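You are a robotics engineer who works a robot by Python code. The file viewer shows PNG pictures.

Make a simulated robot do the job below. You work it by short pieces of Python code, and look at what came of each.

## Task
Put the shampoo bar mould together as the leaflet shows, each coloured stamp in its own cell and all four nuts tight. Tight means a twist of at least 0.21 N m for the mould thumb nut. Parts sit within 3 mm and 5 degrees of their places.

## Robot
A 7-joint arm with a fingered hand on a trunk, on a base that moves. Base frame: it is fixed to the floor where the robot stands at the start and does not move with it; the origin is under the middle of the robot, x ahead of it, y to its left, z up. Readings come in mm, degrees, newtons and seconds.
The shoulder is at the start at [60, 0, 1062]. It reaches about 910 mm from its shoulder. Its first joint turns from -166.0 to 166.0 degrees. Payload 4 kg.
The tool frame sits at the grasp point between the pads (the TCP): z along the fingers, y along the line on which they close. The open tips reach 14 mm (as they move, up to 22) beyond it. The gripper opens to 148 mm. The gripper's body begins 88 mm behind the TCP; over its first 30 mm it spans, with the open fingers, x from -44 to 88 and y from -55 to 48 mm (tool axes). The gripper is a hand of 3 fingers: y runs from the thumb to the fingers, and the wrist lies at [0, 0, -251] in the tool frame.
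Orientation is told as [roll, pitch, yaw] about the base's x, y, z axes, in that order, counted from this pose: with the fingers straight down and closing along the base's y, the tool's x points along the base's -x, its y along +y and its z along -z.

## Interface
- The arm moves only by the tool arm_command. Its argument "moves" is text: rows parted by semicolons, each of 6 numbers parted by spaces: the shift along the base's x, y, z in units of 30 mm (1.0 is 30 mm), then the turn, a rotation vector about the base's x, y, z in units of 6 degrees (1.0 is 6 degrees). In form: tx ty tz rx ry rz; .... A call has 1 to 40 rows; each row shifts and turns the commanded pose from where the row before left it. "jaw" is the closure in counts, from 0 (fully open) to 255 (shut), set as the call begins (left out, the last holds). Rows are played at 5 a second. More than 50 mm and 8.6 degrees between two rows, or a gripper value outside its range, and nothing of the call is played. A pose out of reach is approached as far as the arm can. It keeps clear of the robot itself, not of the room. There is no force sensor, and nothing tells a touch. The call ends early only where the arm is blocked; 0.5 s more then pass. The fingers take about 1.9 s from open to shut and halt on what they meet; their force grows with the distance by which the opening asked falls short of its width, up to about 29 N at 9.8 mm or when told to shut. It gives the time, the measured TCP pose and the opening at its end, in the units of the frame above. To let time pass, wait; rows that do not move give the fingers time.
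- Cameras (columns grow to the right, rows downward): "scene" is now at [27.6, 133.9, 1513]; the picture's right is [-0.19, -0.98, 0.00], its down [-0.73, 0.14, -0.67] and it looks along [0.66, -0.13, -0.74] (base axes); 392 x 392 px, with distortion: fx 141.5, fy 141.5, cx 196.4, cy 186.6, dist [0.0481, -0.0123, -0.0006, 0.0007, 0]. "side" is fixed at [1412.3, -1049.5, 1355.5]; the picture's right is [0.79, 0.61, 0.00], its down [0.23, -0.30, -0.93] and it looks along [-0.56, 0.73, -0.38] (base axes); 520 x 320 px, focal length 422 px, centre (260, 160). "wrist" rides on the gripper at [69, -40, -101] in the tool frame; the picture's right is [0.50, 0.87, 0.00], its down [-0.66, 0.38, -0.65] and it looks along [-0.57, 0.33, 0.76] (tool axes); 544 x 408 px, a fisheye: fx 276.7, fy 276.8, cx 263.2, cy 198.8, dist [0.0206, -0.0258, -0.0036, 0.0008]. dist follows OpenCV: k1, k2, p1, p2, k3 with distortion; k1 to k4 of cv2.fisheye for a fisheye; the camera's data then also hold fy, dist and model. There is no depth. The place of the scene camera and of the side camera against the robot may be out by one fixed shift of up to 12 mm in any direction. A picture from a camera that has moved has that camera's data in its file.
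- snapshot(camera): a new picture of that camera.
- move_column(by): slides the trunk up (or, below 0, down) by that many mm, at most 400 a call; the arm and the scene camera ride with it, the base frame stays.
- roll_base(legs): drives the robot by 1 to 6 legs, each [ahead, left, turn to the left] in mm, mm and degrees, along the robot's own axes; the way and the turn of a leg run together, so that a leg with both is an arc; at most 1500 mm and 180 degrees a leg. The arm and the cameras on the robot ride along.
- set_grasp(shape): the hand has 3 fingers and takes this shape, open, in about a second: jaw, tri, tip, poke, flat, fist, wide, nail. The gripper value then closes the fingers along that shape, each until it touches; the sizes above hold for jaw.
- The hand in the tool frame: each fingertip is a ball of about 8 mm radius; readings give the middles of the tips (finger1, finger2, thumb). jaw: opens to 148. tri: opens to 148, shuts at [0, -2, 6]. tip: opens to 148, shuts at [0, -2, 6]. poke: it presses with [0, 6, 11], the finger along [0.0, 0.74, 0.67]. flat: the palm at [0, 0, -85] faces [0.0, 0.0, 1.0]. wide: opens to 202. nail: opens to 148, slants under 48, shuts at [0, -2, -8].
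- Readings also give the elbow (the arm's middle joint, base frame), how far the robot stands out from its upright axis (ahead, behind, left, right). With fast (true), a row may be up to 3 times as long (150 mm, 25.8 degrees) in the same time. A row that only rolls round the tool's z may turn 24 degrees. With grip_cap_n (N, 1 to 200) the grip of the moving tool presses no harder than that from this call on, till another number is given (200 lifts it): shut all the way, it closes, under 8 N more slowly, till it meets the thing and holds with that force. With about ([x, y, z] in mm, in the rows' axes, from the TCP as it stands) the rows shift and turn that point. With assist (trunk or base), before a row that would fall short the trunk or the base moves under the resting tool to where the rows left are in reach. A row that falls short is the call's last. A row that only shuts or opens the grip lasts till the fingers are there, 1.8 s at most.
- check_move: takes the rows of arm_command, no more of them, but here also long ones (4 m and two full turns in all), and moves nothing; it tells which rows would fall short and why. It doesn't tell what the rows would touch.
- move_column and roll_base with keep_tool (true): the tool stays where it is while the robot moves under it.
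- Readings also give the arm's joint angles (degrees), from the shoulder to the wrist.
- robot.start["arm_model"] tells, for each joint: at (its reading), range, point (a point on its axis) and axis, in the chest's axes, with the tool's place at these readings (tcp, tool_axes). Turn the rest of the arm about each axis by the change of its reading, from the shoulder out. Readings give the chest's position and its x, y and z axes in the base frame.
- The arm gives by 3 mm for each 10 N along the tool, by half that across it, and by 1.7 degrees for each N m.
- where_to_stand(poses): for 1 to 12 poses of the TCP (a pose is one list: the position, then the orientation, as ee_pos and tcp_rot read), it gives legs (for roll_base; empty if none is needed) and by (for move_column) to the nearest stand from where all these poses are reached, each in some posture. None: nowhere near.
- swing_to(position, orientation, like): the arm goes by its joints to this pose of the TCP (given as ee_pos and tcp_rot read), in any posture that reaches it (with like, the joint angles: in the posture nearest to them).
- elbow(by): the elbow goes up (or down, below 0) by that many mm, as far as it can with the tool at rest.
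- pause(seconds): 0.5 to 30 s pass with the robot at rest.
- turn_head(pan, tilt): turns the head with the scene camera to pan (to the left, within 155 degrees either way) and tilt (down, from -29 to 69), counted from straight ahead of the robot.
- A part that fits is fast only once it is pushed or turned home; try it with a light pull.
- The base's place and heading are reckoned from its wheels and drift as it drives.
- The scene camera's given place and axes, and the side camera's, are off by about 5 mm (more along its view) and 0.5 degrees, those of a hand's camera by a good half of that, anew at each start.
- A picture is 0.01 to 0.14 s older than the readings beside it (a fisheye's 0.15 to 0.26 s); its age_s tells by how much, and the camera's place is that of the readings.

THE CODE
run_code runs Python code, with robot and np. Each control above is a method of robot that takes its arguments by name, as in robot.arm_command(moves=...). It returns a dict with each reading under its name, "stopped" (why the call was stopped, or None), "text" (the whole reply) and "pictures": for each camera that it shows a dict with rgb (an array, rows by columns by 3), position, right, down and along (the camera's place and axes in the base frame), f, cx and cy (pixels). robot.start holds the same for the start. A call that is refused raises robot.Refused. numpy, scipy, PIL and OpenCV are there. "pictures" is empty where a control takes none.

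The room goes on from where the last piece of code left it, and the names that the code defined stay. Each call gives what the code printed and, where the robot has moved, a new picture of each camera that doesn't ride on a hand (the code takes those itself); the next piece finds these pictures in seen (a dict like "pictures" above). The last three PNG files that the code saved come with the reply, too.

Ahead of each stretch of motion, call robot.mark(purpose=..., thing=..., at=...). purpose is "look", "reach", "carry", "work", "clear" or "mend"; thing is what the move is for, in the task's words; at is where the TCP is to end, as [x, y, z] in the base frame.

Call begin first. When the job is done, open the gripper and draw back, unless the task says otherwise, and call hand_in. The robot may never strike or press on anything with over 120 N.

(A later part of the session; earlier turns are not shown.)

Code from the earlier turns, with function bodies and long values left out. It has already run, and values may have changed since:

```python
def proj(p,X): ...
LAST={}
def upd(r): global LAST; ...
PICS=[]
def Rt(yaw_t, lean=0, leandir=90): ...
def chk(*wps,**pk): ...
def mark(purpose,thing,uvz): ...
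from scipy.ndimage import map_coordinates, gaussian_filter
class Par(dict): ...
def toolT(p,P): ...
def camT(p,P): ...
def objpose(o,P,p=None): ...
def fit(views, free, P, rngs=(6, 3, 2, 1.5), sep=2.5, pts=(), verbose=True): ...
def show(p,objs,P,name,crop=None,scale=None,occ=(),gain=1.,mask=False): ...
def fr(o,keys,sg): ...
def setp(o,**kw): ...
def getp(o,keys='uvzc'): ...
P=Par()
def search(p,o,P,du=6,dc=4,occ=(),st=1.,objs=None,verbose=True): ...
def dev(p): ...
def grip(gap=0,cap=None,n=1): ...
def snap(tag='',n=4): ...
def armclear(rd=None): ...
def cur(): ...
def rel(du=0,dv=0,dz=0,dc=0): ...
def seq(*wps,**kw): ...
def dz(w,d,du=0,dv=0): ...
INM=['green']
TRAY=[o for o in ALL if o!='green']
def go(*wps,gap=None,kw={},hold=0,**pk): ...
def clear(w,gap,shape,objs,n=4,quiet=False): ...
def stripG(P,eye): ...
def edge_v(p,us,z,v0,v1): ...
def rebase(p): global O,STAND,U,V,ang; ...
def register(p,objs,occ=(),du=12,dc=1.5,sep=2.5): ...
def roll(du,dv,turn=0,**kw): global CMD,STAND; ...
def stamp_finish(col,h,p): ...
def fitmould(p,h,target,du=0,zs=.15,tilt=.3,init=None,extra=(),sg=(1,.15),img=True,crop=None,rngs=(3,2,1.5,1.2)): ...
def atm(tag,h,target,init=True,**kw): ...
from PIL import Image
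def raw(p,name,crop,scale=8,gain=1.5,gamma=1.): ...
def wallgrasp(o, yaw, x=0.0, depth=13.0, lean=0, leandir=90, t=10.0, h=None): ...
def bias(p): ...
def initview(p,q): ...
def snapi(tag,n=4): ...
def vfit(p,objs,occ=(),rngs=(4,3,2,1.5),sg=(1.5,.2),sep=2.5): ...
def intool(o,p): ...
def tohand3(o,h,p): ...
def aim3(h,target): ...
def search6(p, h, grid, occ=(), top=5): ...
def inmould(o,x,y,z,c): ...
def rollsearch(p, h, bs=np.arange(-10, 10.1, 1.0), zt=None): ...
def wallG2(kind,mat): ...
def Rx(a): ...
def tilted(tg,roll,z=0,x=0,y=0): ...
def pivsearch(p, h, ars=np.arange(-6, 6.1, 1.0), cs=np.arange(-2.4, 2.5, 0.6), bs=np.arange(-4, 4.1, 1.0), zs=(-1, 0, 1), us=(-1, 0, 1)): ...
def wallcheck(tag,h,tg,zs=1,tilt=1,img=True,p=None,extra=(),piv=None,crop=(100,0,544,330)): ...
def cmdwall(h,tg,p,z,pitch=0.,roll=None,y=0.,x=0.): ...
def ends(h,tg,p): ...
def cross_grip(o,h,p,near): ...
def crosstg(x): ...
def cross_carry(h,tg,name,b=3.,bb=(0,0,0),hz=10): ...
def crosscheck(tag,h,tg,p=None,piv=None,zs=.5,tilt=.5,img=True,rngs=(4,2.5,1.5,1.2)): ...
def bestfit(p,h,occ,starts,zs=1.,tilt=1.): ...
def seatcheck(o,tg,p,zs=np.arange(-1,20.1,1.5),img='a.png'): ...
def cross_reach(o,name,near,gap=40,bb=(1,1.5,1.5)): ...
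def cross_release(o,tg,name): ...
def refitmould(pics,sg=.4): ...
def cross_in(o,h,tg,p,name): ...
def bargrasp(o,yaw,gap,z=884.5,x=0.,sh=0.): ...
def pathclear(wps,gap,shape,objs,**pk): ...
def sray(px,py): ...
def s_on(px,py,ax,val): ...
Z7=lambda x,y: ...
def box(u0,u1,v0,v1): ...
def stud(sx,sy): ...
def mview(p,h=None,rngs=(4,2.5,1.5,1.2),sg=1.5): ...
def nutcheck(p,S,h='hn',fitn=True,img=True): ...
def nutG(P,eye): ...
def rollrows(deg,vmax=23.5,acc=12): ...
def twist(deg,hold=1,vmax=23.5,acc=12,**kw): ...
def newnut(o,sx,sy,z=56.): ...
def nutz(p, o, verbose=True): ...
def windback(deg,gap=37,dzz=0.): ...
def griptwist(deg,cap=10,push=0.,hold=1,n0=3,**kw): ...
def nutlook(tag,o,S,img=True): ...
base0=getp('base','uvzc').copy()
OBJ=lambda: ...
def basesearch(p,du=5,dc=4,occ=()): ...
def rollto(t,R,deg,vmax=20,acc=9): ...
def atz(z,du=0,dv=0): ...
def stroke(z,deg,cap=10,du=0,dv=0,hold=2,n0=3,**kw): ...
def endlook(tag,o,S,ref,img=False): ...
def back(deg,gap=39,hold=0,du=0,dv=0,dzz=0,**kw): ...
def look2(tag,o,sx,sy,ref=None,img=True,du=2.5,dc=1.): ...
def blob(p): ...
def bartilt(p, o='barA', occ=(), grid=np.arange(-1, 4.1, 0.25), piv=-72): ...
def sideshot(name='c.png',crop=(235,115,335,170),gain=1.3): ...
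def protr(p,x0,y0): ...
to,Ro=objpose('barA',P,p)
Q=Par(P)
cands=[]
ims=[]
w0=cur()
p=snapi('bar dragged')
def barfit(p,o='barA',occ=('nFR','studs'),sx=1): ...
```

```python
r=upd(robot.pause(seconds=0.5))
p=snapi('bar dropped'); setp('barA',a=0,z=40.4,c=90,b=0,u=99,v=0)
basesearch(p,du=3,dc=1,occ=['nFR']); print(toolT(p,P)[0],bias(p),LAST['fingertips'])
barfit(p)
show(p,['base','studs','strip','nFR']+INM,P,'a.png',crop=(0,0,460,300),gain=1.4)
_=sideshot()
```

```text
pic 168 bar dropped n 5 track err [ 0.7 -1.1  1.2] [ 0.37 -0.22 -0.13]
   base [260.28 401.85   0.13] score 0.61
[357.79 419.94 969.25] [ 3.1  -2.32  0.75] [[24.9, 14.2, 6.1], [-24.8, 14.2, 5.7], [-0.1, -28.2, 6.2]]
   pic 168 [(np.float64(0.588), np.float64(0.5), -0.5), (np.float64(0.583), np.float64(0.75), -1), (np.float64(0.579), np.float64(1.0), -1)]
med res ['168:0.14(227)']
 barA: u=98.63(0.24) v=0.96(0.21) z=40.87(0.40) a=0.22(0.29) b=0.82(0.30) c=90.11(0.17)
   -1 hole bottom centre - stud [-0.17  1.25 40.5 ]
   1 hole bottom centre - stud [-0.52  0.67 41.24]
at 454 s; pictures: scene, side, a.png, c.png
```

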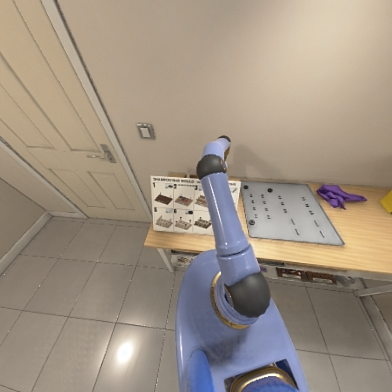

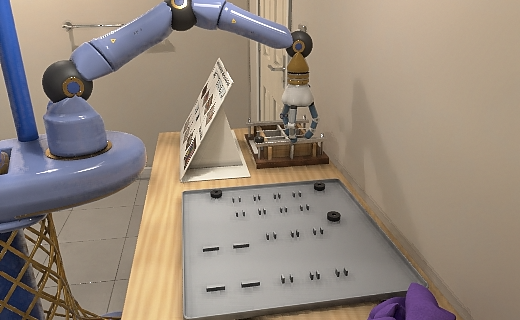

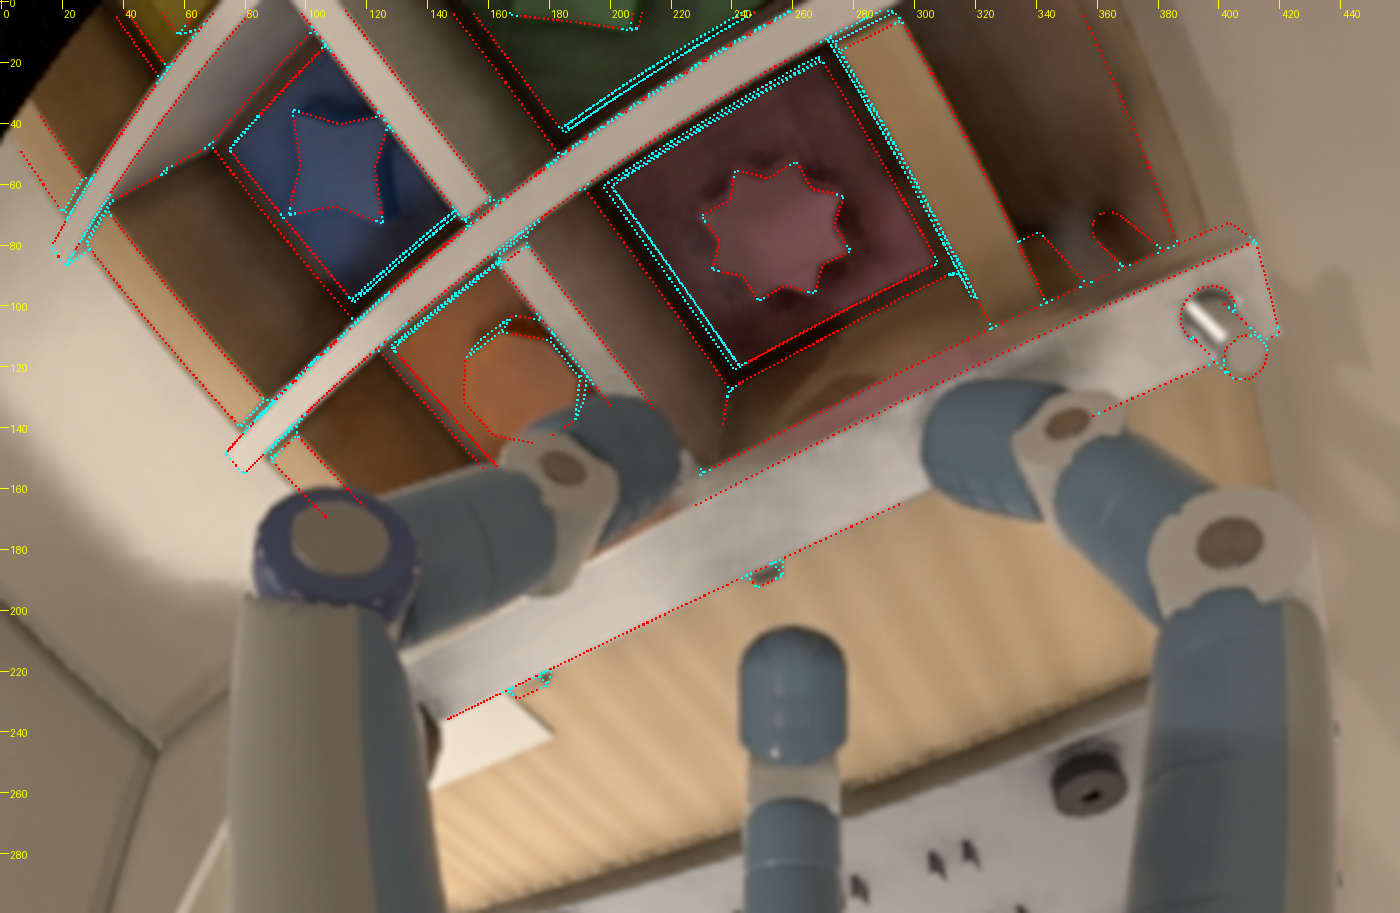

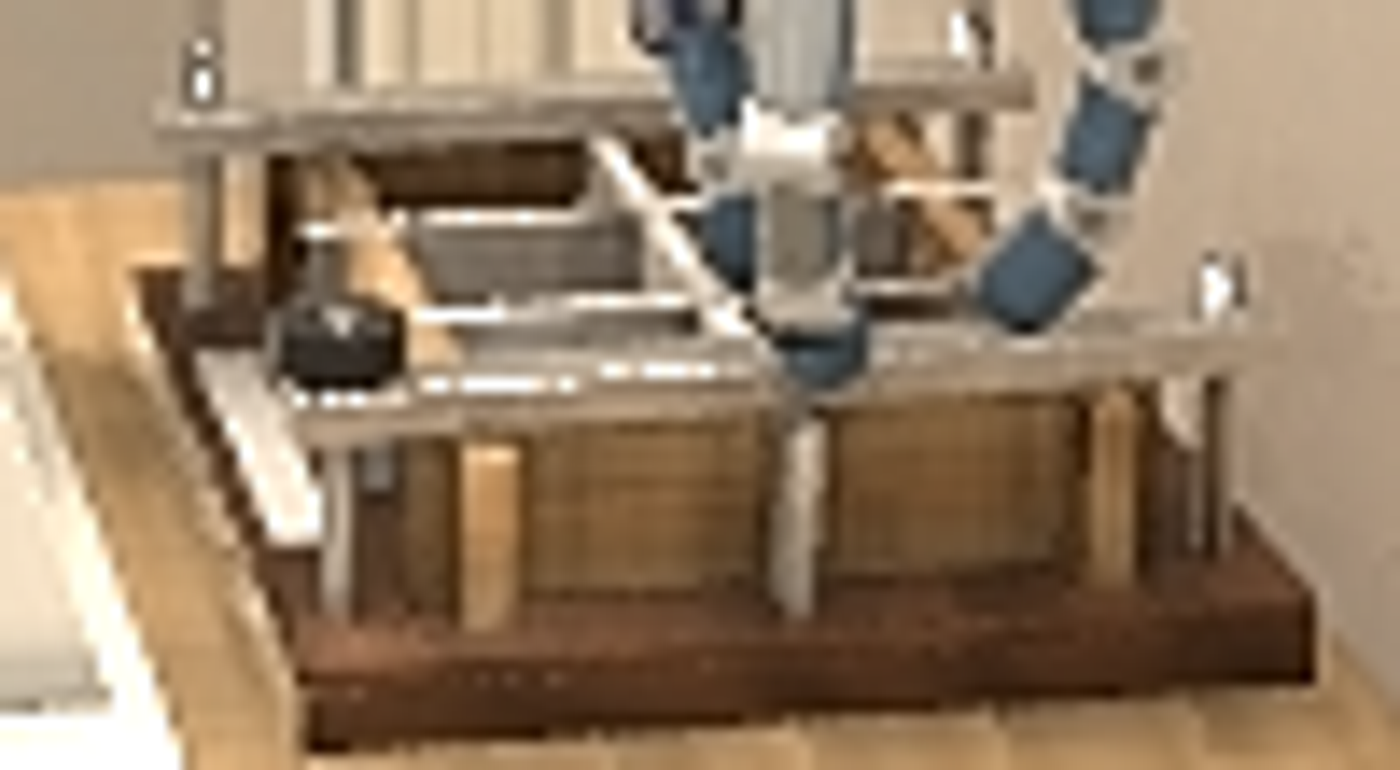

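```python
INM.append('nFR') if 'nFR' not in INM else None
def wallview(q,vw,u0=60,u1=460,z0=870,z1=1010,s=2.5):
    uu,zz=np.meshgrid(np.arange(u0,u1,1/s),np.arange(z1,z0,-1/s)); X=np.stack([uu,uu*0+vw,zz],-1).reshape(-1,3)
    uv=proj(camT(q,P),X); a=q['rgb'].astype(float).mean(2)
    im=map_coordinates(a,[uv[:,1],uv[:,0]],order=1,cval=0).reshape(uu.shape); return im
rows=[]
for i in (145,150,152,157,128,141):
    im=wallview(PICS[i],540); m=np.median(im[:150][im[:150]>20]) if (im[:150]>20).any() else 100
    rows.append(np.clip((im/m-.6)/.6,0,1)*255)
im=np.vstack([np.hstack(rows[0:2]),np.hstack(rows[2:4]),np.hstack(rows[4:6])]); Image.fromarray(im.astype(np.uint8)).save('a.png')
```

```text
at 454 s; pictures: a.png
```

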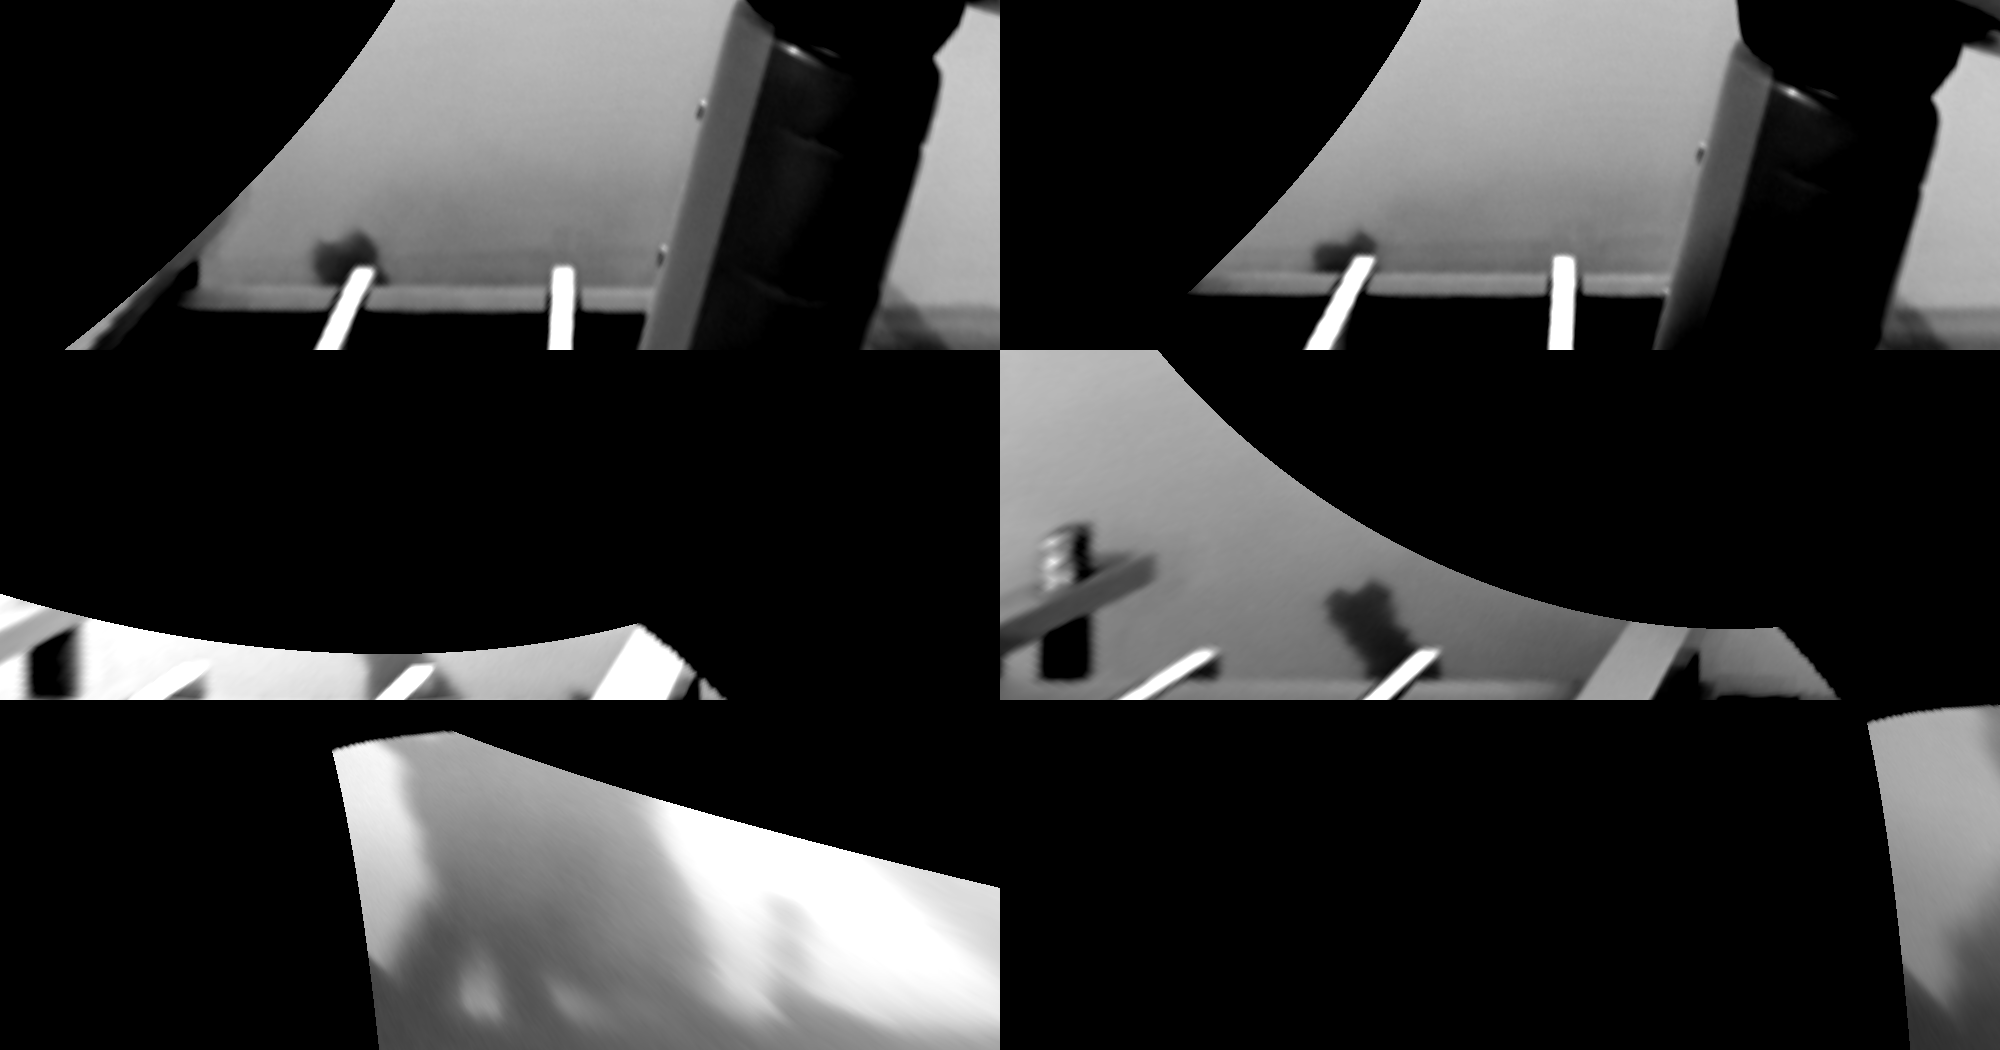

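```python
setp('base',u=259.9,v=402.6,c=.25)
Rn=Rt(-120,1.6,62)
wN=(P['nut3.u']-2.0,P['nut3.v']+1.0,922.,Rn)
wps=[dz(cur(),22,6,-2),(470,412,992,-142),(680,417,948,Rt(-122,1.2,62)),wN]
print(chk(*wps,(wN[0],wN[1],898,Rn),vmax=44)[:200])
pathclear(wps,41,'jaw',TRAY+['studs','barA'],vmax=44)
mark('reach','thumb nut 2 (front left)',(wN[0],wN[1],898))
go(*wps,gap=40,vmax=44,vend=8,hold=3)
p=snap('over nut3'); P['nut.t']=13.8; P['nut.z0']=3.8
def nutloc(p,o,du=6):
    search(p,o,P,du,0); best=None
    u0=getp(o,'uv').copy(); res=[]
    for c in (0,10,20):
        setp(o,u=u0[0],v=u0[1],c=c); fit([(p,[o],[])],{**fr(o,'uv',2),o+'.c':6},P,rngs=(2.5,1.5,1.2),verbose=False); res.append(getp(o,'uvc').copy())
    res=np.array(res); m=np.median(res[:,:2],0); setp(o,u=m[0],v=m[1]); print('  ',o,res.round(1).tolist(),'tcp',toolT(p,P)[0].round(1),'bias',bias(p).round(1)); return m
nutloc(p,'nut3')
show(p,TRAY,P,'a.png',crop=(100,20,440,300),gain=1.4)
```

```text
every row is in reach
fingertips at the last pose, as now bent (base frame): [[1044.0, -261.0, 893.0], [1059.0, -308.0, 893.0], [1011.0, -297.0, 892.0]]
12 rows; path clear [(11.6, 'barA', 'f0.2', [357.0, 422.0, 977.0]), (15.9, 'nut3', 'f1.2', [705.0, 421.0, 922.0]), (26.4, 'studs', 'f0.1', [357.0, 422.0, 977.0]), (40.1, 'pin', 'f1.2', [705.0, 421.0, 922.0]), (46.1, 'rim', 'f0.2', [705.0, 421.0, 922.0])]
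t 456.8 cmd [705.3 421.1 922. ] yaw -120.0 err [ 0.2 -1.9  1.6] [0.21 0.16 0.2 ] gap 39.9 q [34.9, 74.4, -35.2, 32.9, 35.0, 76.8, -7.1]  
  pic 169 over nut3 n 5 track err [ 0.9 -1.5  1.2] [0.13 0.19 0.21]
search nut3 0.55 [-1.  0.] 0
   nut3 [[705.8, 420.3, 5.2], [705.8, 420.3, 7.9], [705.6, 420.2, 20.2]] tcp [706.2 419.7 923.2] bias [ 0.9 -1.5  1.2]
at 457 s; pictures: scene, side, a.png
```

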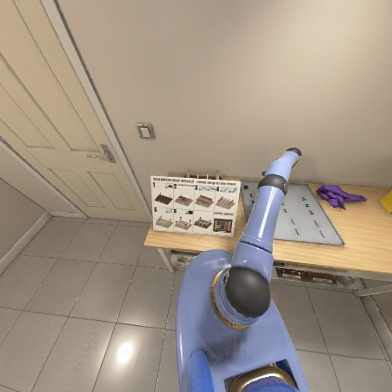

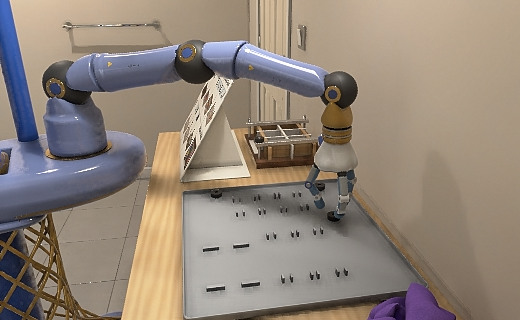

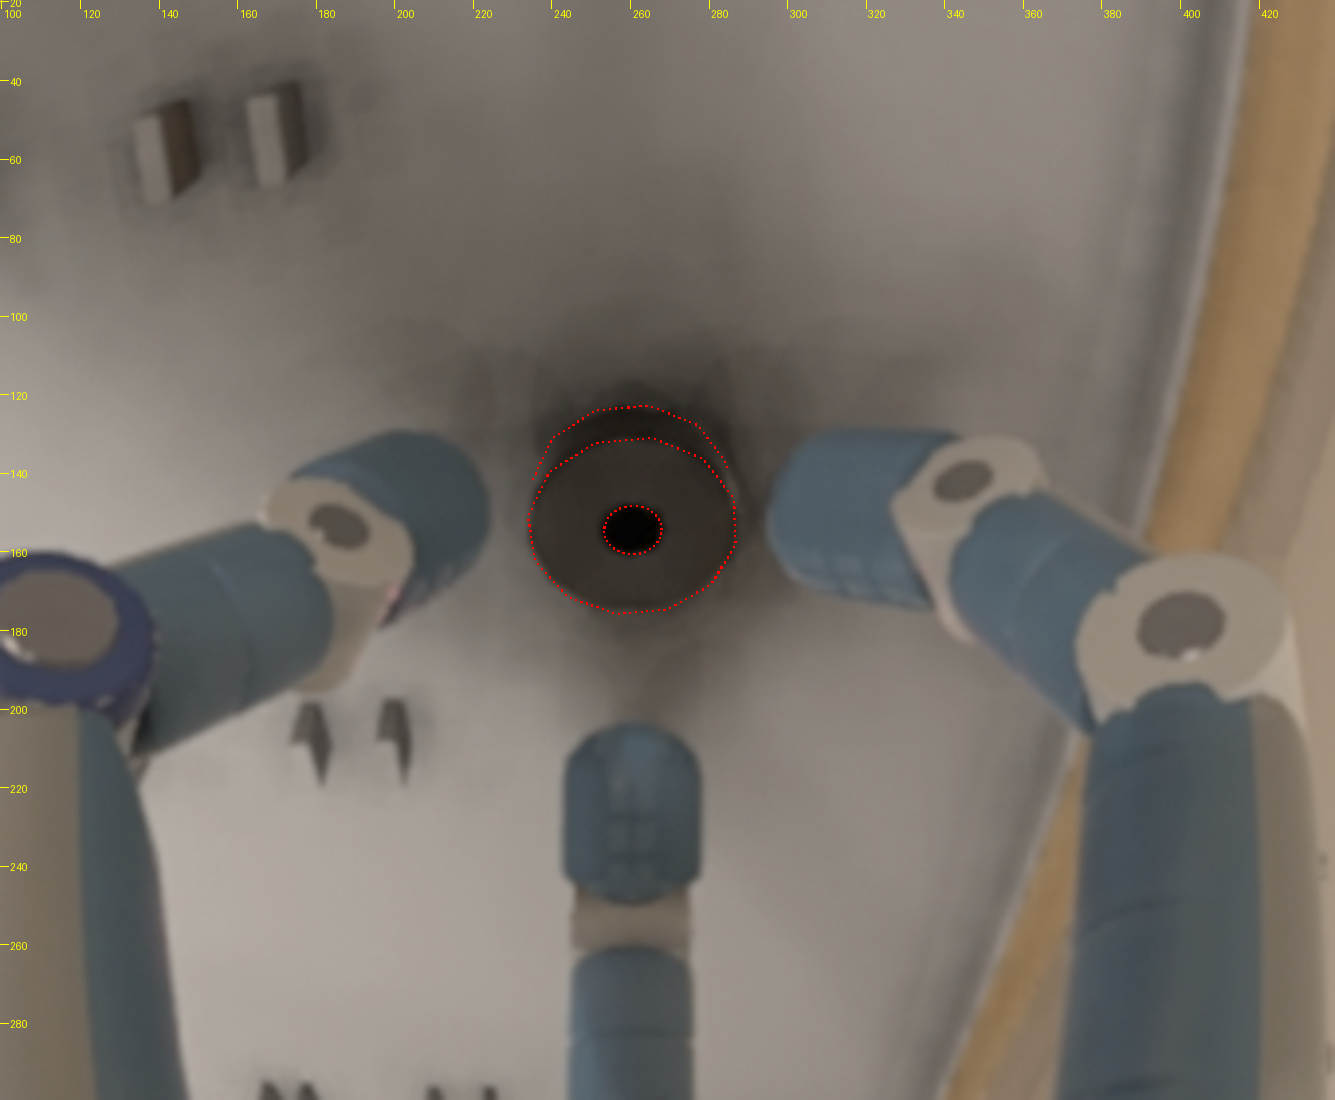

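```python
w=(705.8-0.9-0.3,420.3+1.3-0.3,898.9,Rt(-120,1.1,62))
print(chk(w)[:60])
seq(dz(w,16),dz(w,8),dz(w,2.5),w,w)
grip(0,10,n=3)
p=snap('nut3 gripped')
def nutinhand(p,z=None):
    setp('hn',u=0,v=0,a=0,b=0,c=-12,z=(882.2-toolT(p,P)[0][2]) if z is None else z)
    search(p,'hn',P,2.5,0,st=.5); fit([(p,['hn'],[])],{**fr('hn','uv',2),'hn.c':6},P,rngs=(2,1.5,1.2)); print('   z',round(P['hn.z'],2))
nutinhand(p)
show(p,['hn'],P,'a.png',crop=(160,100,360,260),gain=2.)
S=stud(-1,-1); print(S)
for z in (989,982,970):
    for yw in (-64,-68,-72,-77): print(z,yw,clear((S[0],S[1],z,Rt(yw)),39,'jaw',[],quiet=True)[:2])
```

```text
every row is in reach
fingertips at the last pose, as now be
t 457.9 cmd [704.6 421.3 898.9] yaw -120.0 err [ 0.3 -1.4  1.7] [-0.11  0.02  0.2 ] gap 39.9 q [35.3, 77.2, -34.8, 30.8, 34.9, 76.2, -6.2]  
t 459.2 cmd [704.6 421.3 898.9] yaw -120.0 err [ 0.4 -1.3  1.9] [-0.02 -0.03  0.2 ] gap 25.1 q [35.3, 77.2, -34.8, 30.9, 34.9, 76.2, -6.2]  
   tips [[18.5, 10.1, 6.2], [-16.8, 10.1, 6.1], [0.3, -19.9, 5.9]]
  pic 170 nut3 gripped n 5 track err [ 0.4 -1.   1.9] [-0.04 -0.04  0.22]
search hn 0.57 [0.5 0.5] 0
med res ['170:0.47(58)']
 hn: u=-0.41(0.14) v=0.26(0.11) c=-16.67(2.11)
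   z -18.6
[161.34 307.38 899.52]
989 -64 [(-2.7, 'leaf', 'cam'), (9.8, 'leaf', 'cam')]
989 -68 [(1.0, 'leaf', 'cam'), (11.7, 'leaftop', 'cam')]
989 -72 [(5.0, 'leaf', 'cam'), (13.8, 'leaftop', 'cam')]
989 -77 [(10.5, 'leaf', 'cam'), (17.5, 'leaftop', 'cam')]
982 -64 [(-0.6, 'leaf', 'cam'), (9.8, 'leaf', 'cam')]
982 -68 [(2.7, 'leaf', 'cam'), (13.5, 'leaf', 'cam')]
982 -72 [(6.4, 'leaf', 'cam'), (17.5, 'leaf', 'cam')]
982 -77 [(11.6, 'leaf', 'cam'), (22.6, 'leaftop', 'cam')]
970 -64 [(7.6, 'leaf', 'cam'), (9.8, 'leaf', 'cam')]
970 -68 [(9.9, 'leaf', 'cam'), (13.5, 'leaf', 'cam')]
970 -72 [(12.7, 'leaf', 'cam'), (17.5, 'leaf', 'cam')]
970 -77 [(17.0, 'leaf', 'cam'), (23.0, 'leaf', 'cam')]
at 459 s; pictures: scene, side, a.png
```

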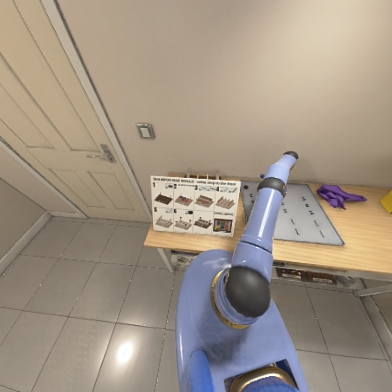

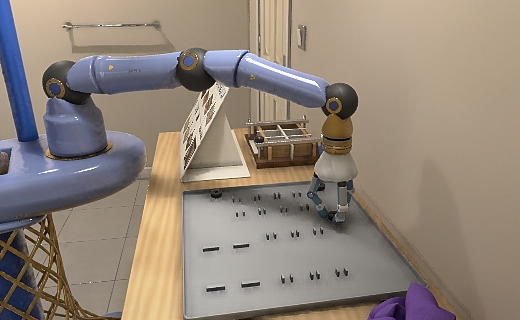

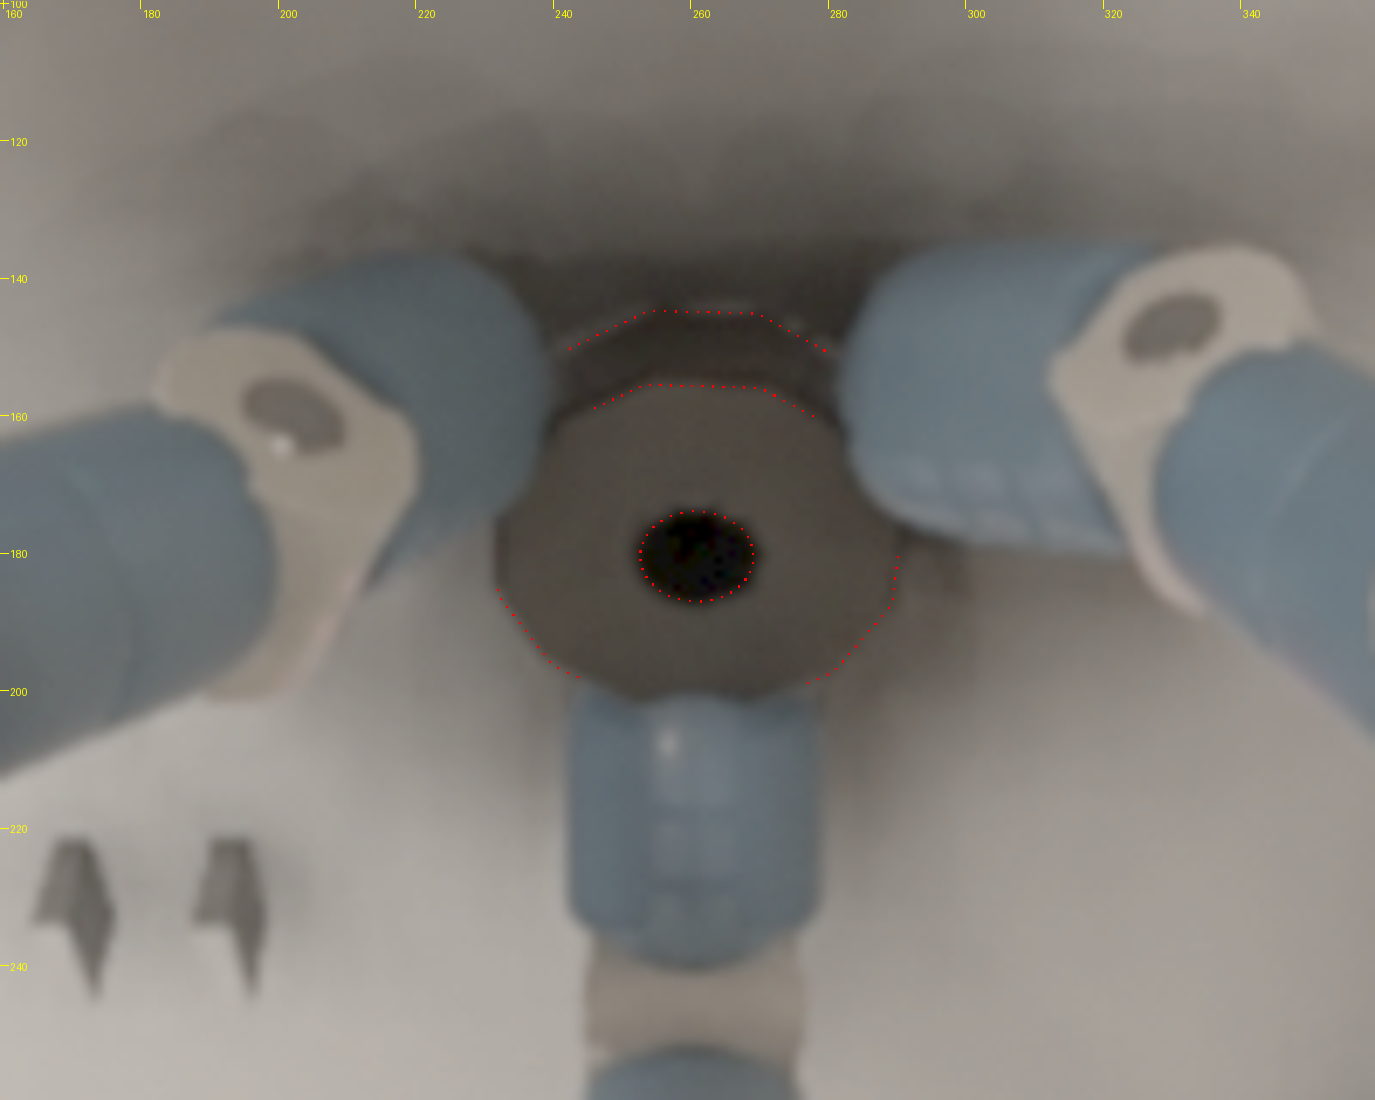

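```python
TRAY.remove('nut3')
wh=(S[0]-0.3,S[1]+1.0,990.5,Rt(-78))
mark('carry','thumb nut 2 (front left)',(wh[0],wh[1],973))
w0=cur(); seq(dz(w0,3),dz(w0,9,-1,-1),dz(w0,17,-3,-2),dz(w0,20,-4,-3),dz(w0,20,-4,-3))
p=snap('nut3 lifted'); nutinhand(p,z=-18.6); print(LAST['fingertips'])
show(p,['hn'],P,'a.png',crop=(160,100,360,260),gain=2.)
```

```text
t 460.6 cmd [700.6 418.3 918.9] yaw -120.0 err [ 0.6 -0.9  1. ] [-0.02 -0.03  0.2 ] gap 25.3 q [34.2, 74.2, -34.9, 34.1, 34.4, 76.4, -6.7]  
  pic 171 nut3 lifted n 5 track err [ 1.2 -0.5  0.6] [-0.05 -0.06  0.16]
search hn 0.66 [1.  0.5] 0
med res ['171:0.14(62)']
 hn: u=-0.88(0.09) v=0.35(0.08) c=-16.97(1.47)
   z -18.6
[[18.5, 10.1, 6.2], [-16.8, 10.1, 6.1], [0.3, -19.9, 5.9]]
at 461 s; pictures: scene, side, a.png
```

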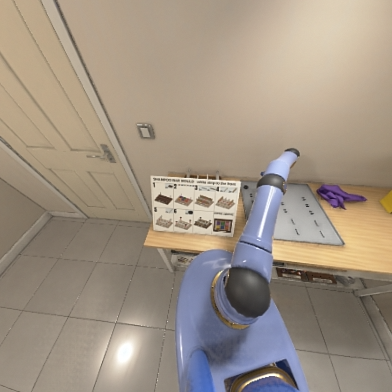

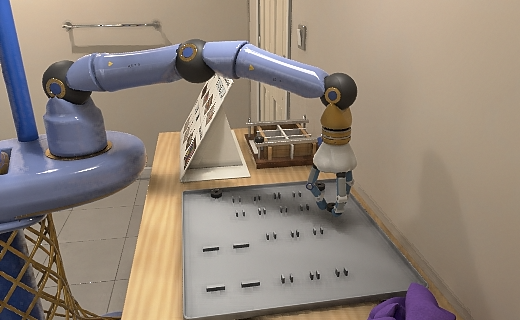

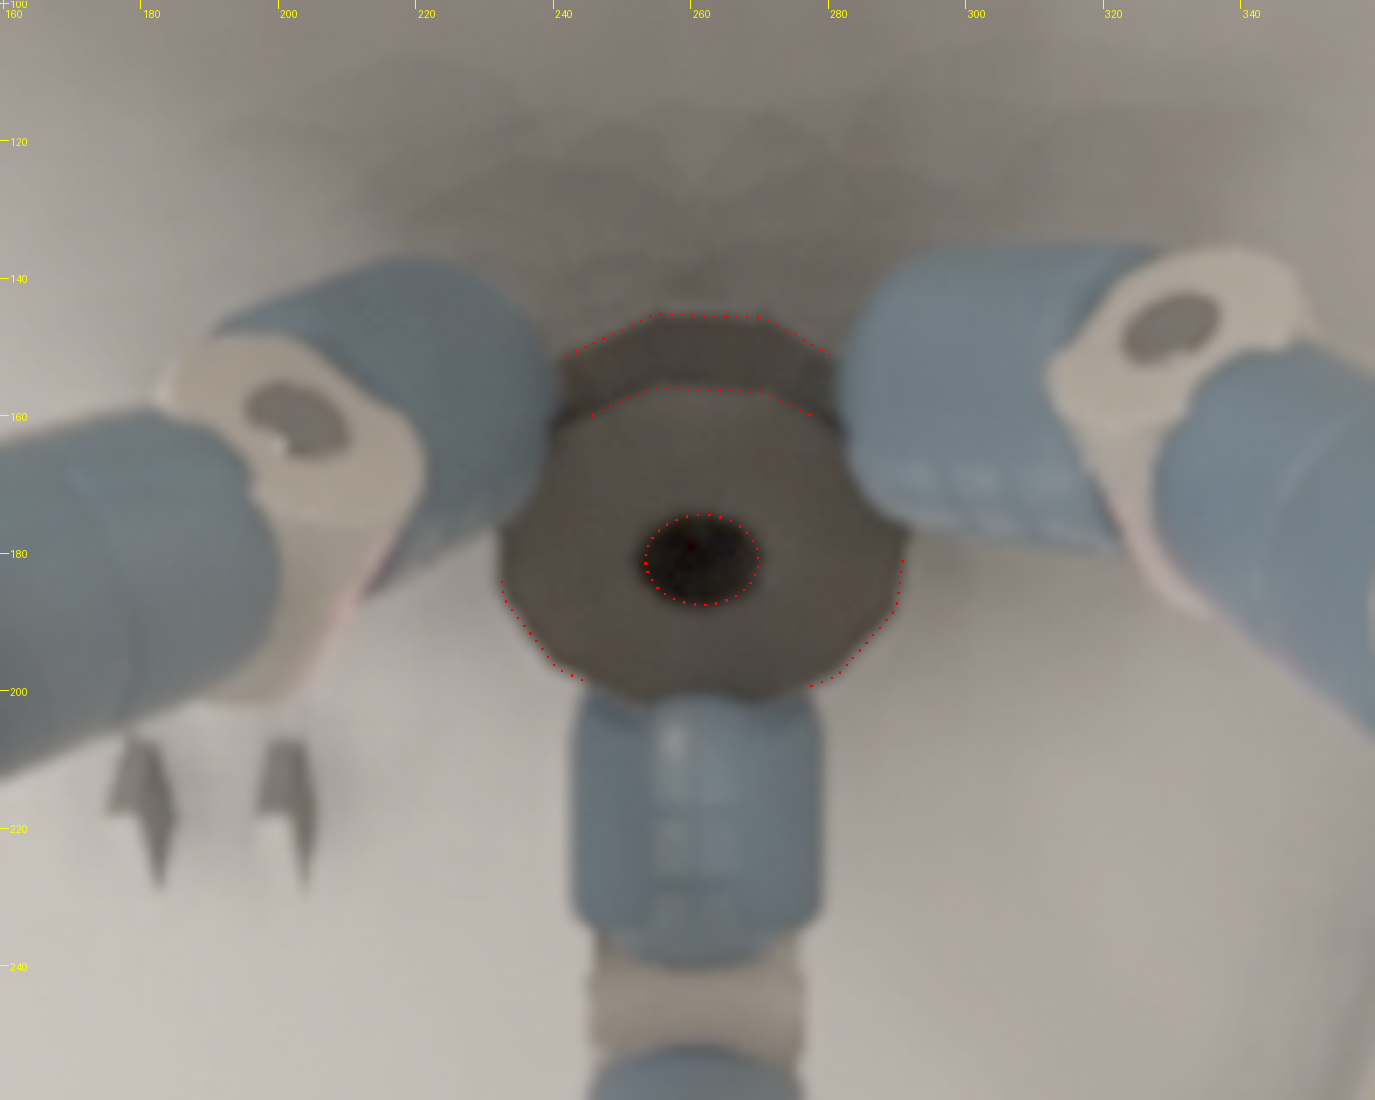

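```python
wh=(S[0]-0.3,S[1]+1.2,990.0,Rt(-78))
wps=[(670,408,965,-117),(480,375,998,-102),(215,330,1000,-84),wh]
print(chk(*wps,vmax=42,acc=9)[:60]); pathclear(wps,28,'jaw',['barA','barB','nFR'],vmax=42,acc=9)
go(*wps,vmax=42,acc=9,vend=6,hold=3)
armclear()
p=snap('nut over FL stud'); n='v%d'%p['id']; setp(n,u=0.,v=-1,z=0.3,a=0,b=0.1,c=0.1)
d=nutcheck(p,S,img=False)
show(p,['base','studs','strip','hn']+INM,P,'a.png',crop=(100,20,520,320),gain=1.5)
```

```text
every row is in reach
fingertips at the last pose, as now be
19 rows; path clear [(12.9, 'leaf', 'cam', [161.0, 309.0, 990.0]), (18.8, 'leaftop', 'cam', [161.0, 309.0, 990.0]), (22.5, 'nFR', 'f2.2', [346.0, 352.0, 999.0]), (26.2, 'barB', 'f1.2', [161.0, 309.0, 990.0]), (34.3, 'barA', 'f0.2', [385.0, 359.0, 999.0])]
t 465.3 cmd [161.  308.6 990. ] yaw -78.0 err [-0.9 -0.1  0.1] [-0.12  0.08 -0.2 ] gap 25.3 q [-30.0, 43.3, -30.8, 83.0, 24.0, 60.3, -0.9]  
   elbow [ 231.   19. 1373.] axis distance to leaflet top: upper 305 fore 119 hand 81
  pic 172 nut over FL stud n 5 track err [-0.7 -0.4  0.1] [-0.11  0.07 -0.21]
med res ['172:0.25(665)']
 v172: u=0.22(0.09) v=-1.08(0.10) z=0.96(0.19) a=-0.11(0.06) b=0.11(0.05) c=-0.05(0.04)
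med res ['172:0.21(56)']
 hn: u=-1.25(0.08) v=0.29(0.08) c=-16.72(1.65)
   tcp-stud [-0.76 -0.29] tcp z 991.07 nut-stud [-0.79  0.92] nut bottom 972.47 tilt [0.18 0.22] bias [-0.46 -1.49  1.07]
at 465 s; pictures: scene, side, a.png
```

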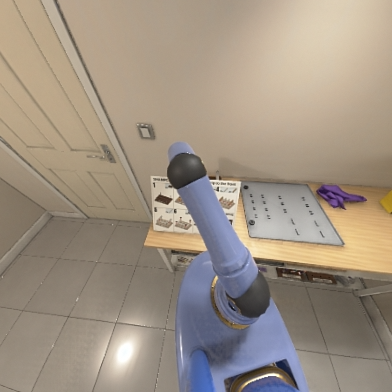

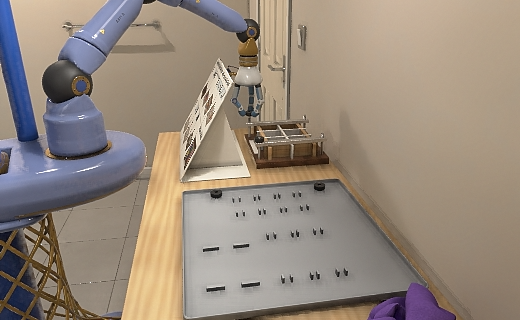

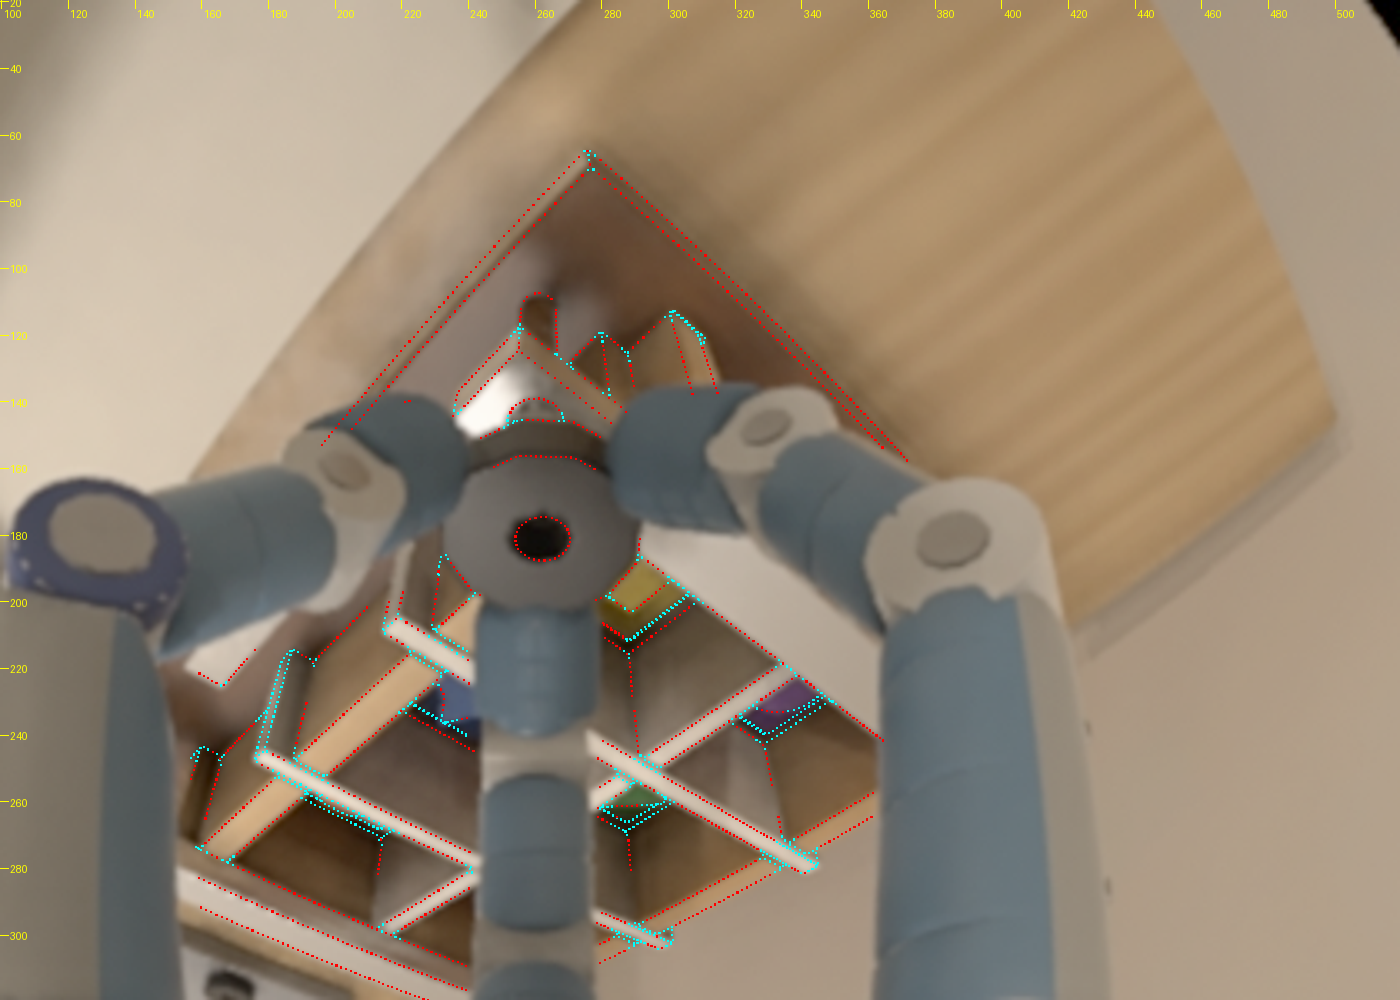

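```python
w=rel(0.6,-0.6,-4)
seq(w,dz(w,-3),dz(w,-5.5),dz(w,-7.5),dz(w,-7.5),dz(w,-7.5))
p=snapi('FL on stud'); d=nutcheck(p,S); print(LAST['fingertips'])
```

```text
t 466.8 cmd [161.6 308.  978.5] yaw -78.0 err [-0.3 -0.9  1.2] [-0.02  0.1  -0.2 ] gap 25.6 q [-29.8, 44.1, -30.3, 83.8, 24.3, 58.8, -1.3]  
  pic 173 FL on stud n 5 track err [-0.5 -0.8  0.9] [-0.08  0.04 -0.17]
med res ['173:0.24(692)']
 v173: u=0.55(0.08) v=-0.53(0.08) z=0.32(0.17) a=-0.14(0.06) b=0.11(0.04) c=-0.18(0.03)
med res ['173:0.18(57)']
 hn: u=-1.30(0.08) v=0.29(0.08) c=-18.20(1.65)
   tcp-stud [ 0.38 -0.72] tcp z 979.71 nut-stud [0.35 0.54] nut bottom 961.10 tilt [0.16 0.22] bias [ 0.08 -1.32  1.21]
[[18.5, 10.1, 6.2], [-16.8, 10.1, 6.1], [0.0, -19.0, 5.9]]
at 467 s; pictures: scene, side, a.png
```

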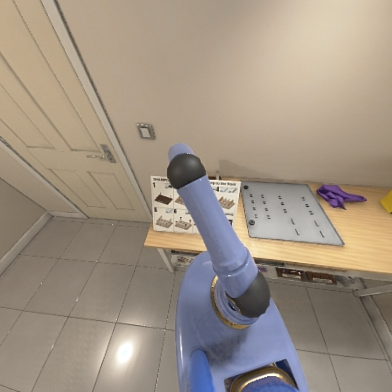

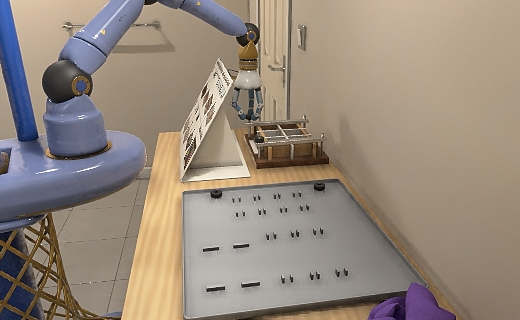

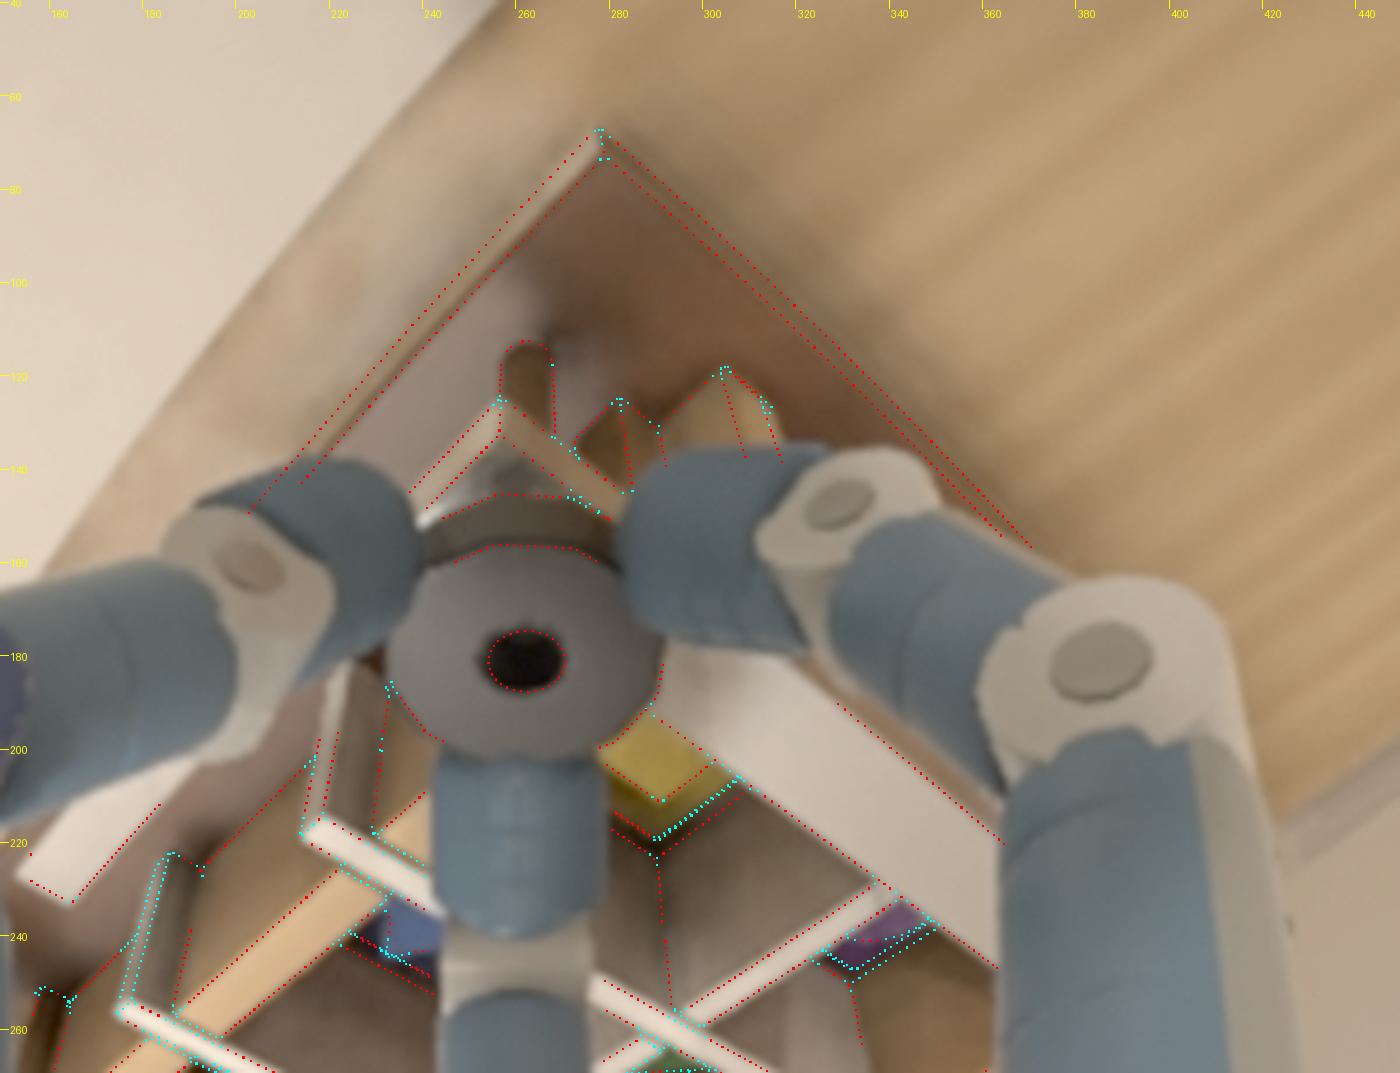

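```python
w=rel(-0.2,0.1,-3)
seq(w,dz(w,-2.5),dz(w,-4.3),dz(w,-4.3),dz(w,-4.3))
p=snapi('FL at thread'); d=nutcheck(p,S,img=False); newnut('nFL',-1,-1,56); nutz(p,'nFL'); raw(p,'c.png',(215,140,305,220),8,2.2,1)
zerr=bias(p)[2]
if zerr>1.7:
    mark('work','thumb nut 2 (front left)',cur()[:3])
    twist(-180,hold=3)
    p=snapi('FL stroke 1'); mview(p,'nFL'); nutz(p,'nFL'); print((toolT(p,P)[0]-S).round(2),LAST['fingertips']); prefL=p
    show(p,['base','studs','strip','nFL']+INM,P,'a.png',crop=(60,0,480,320),gain=1.5); raw(p,'b.png',(215,140,305,220),8,2.2,1)
```

```text
t 467.9 cmd [161.4 308.1 971.2] yaw -78.0 err [ 0.7 -0.6  1.6] [ 0.   0.  -0.2] gap 25.7 q [-29.6, 44.6, -30.1, 84.1, 24.5, 58.0, -1.4]  
  pic 174 FL at thread n 5 track err [ 0.3 -0.1  1.1] [-0.02  0.01 -0.22]
med res ['174:0.24(731)']
 v174: u=0.32(0.07) v=-0.96(0.08) z=0.68(0.16) a=-0.16(0.06) b=0.13(0.04) c=-0.13(0.03)
med res ['174:0.31(56)']
 hn: u=-1.56(0.09) v=0.81(0.09) c=-17.21(1.81)
   tcp-stud [ 0.68 -0.38] tcp z 973.00 nut-stud [1.1  1.25] nut bottom 954.39 tilt [0.14 0.18] bias [ 0.58 -1.08  1.8 ]
   nFL pic 174: gap to bar 7.19  c 18.7  in-hand c 7.1  z in hand -16.04 score 0.66
t 470.6 cmd [161.4 308.1 971.2] yaw 102.0 err [-1.2  0.4 -0.3] [ 0.26 -0.25 -0.3 ] gap 26.2 q [-47.4, 59.5, -64.6, 84.2, 54.9, 71.2, 161.1]  
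  pic 175 FL stroke 1 n 5 track err [-1.   0.   0.2] [ 0.26 -0.29 -0.18]
med res ['175:0.15(697)']
 v175: u=1.19(0.09) v=-1.20(0.05) z=0.49(0.12) a=0.07(0.05) b=0.51(0.08) c=-0.32(0.03)
   nFL pic 175: gap to bar 4.41  c 22.8  in-hand c 11.3  z in hand -17.67 score 0.68
[ 0.31 -0.47 72.33] [[18.5, 10.1, 6.2], [-17.2, 8.4, 5.1], [-0.3, -19.6, 6.2]]
at 471 s; pictures: scene, side, c.png, a.png, b.png
```

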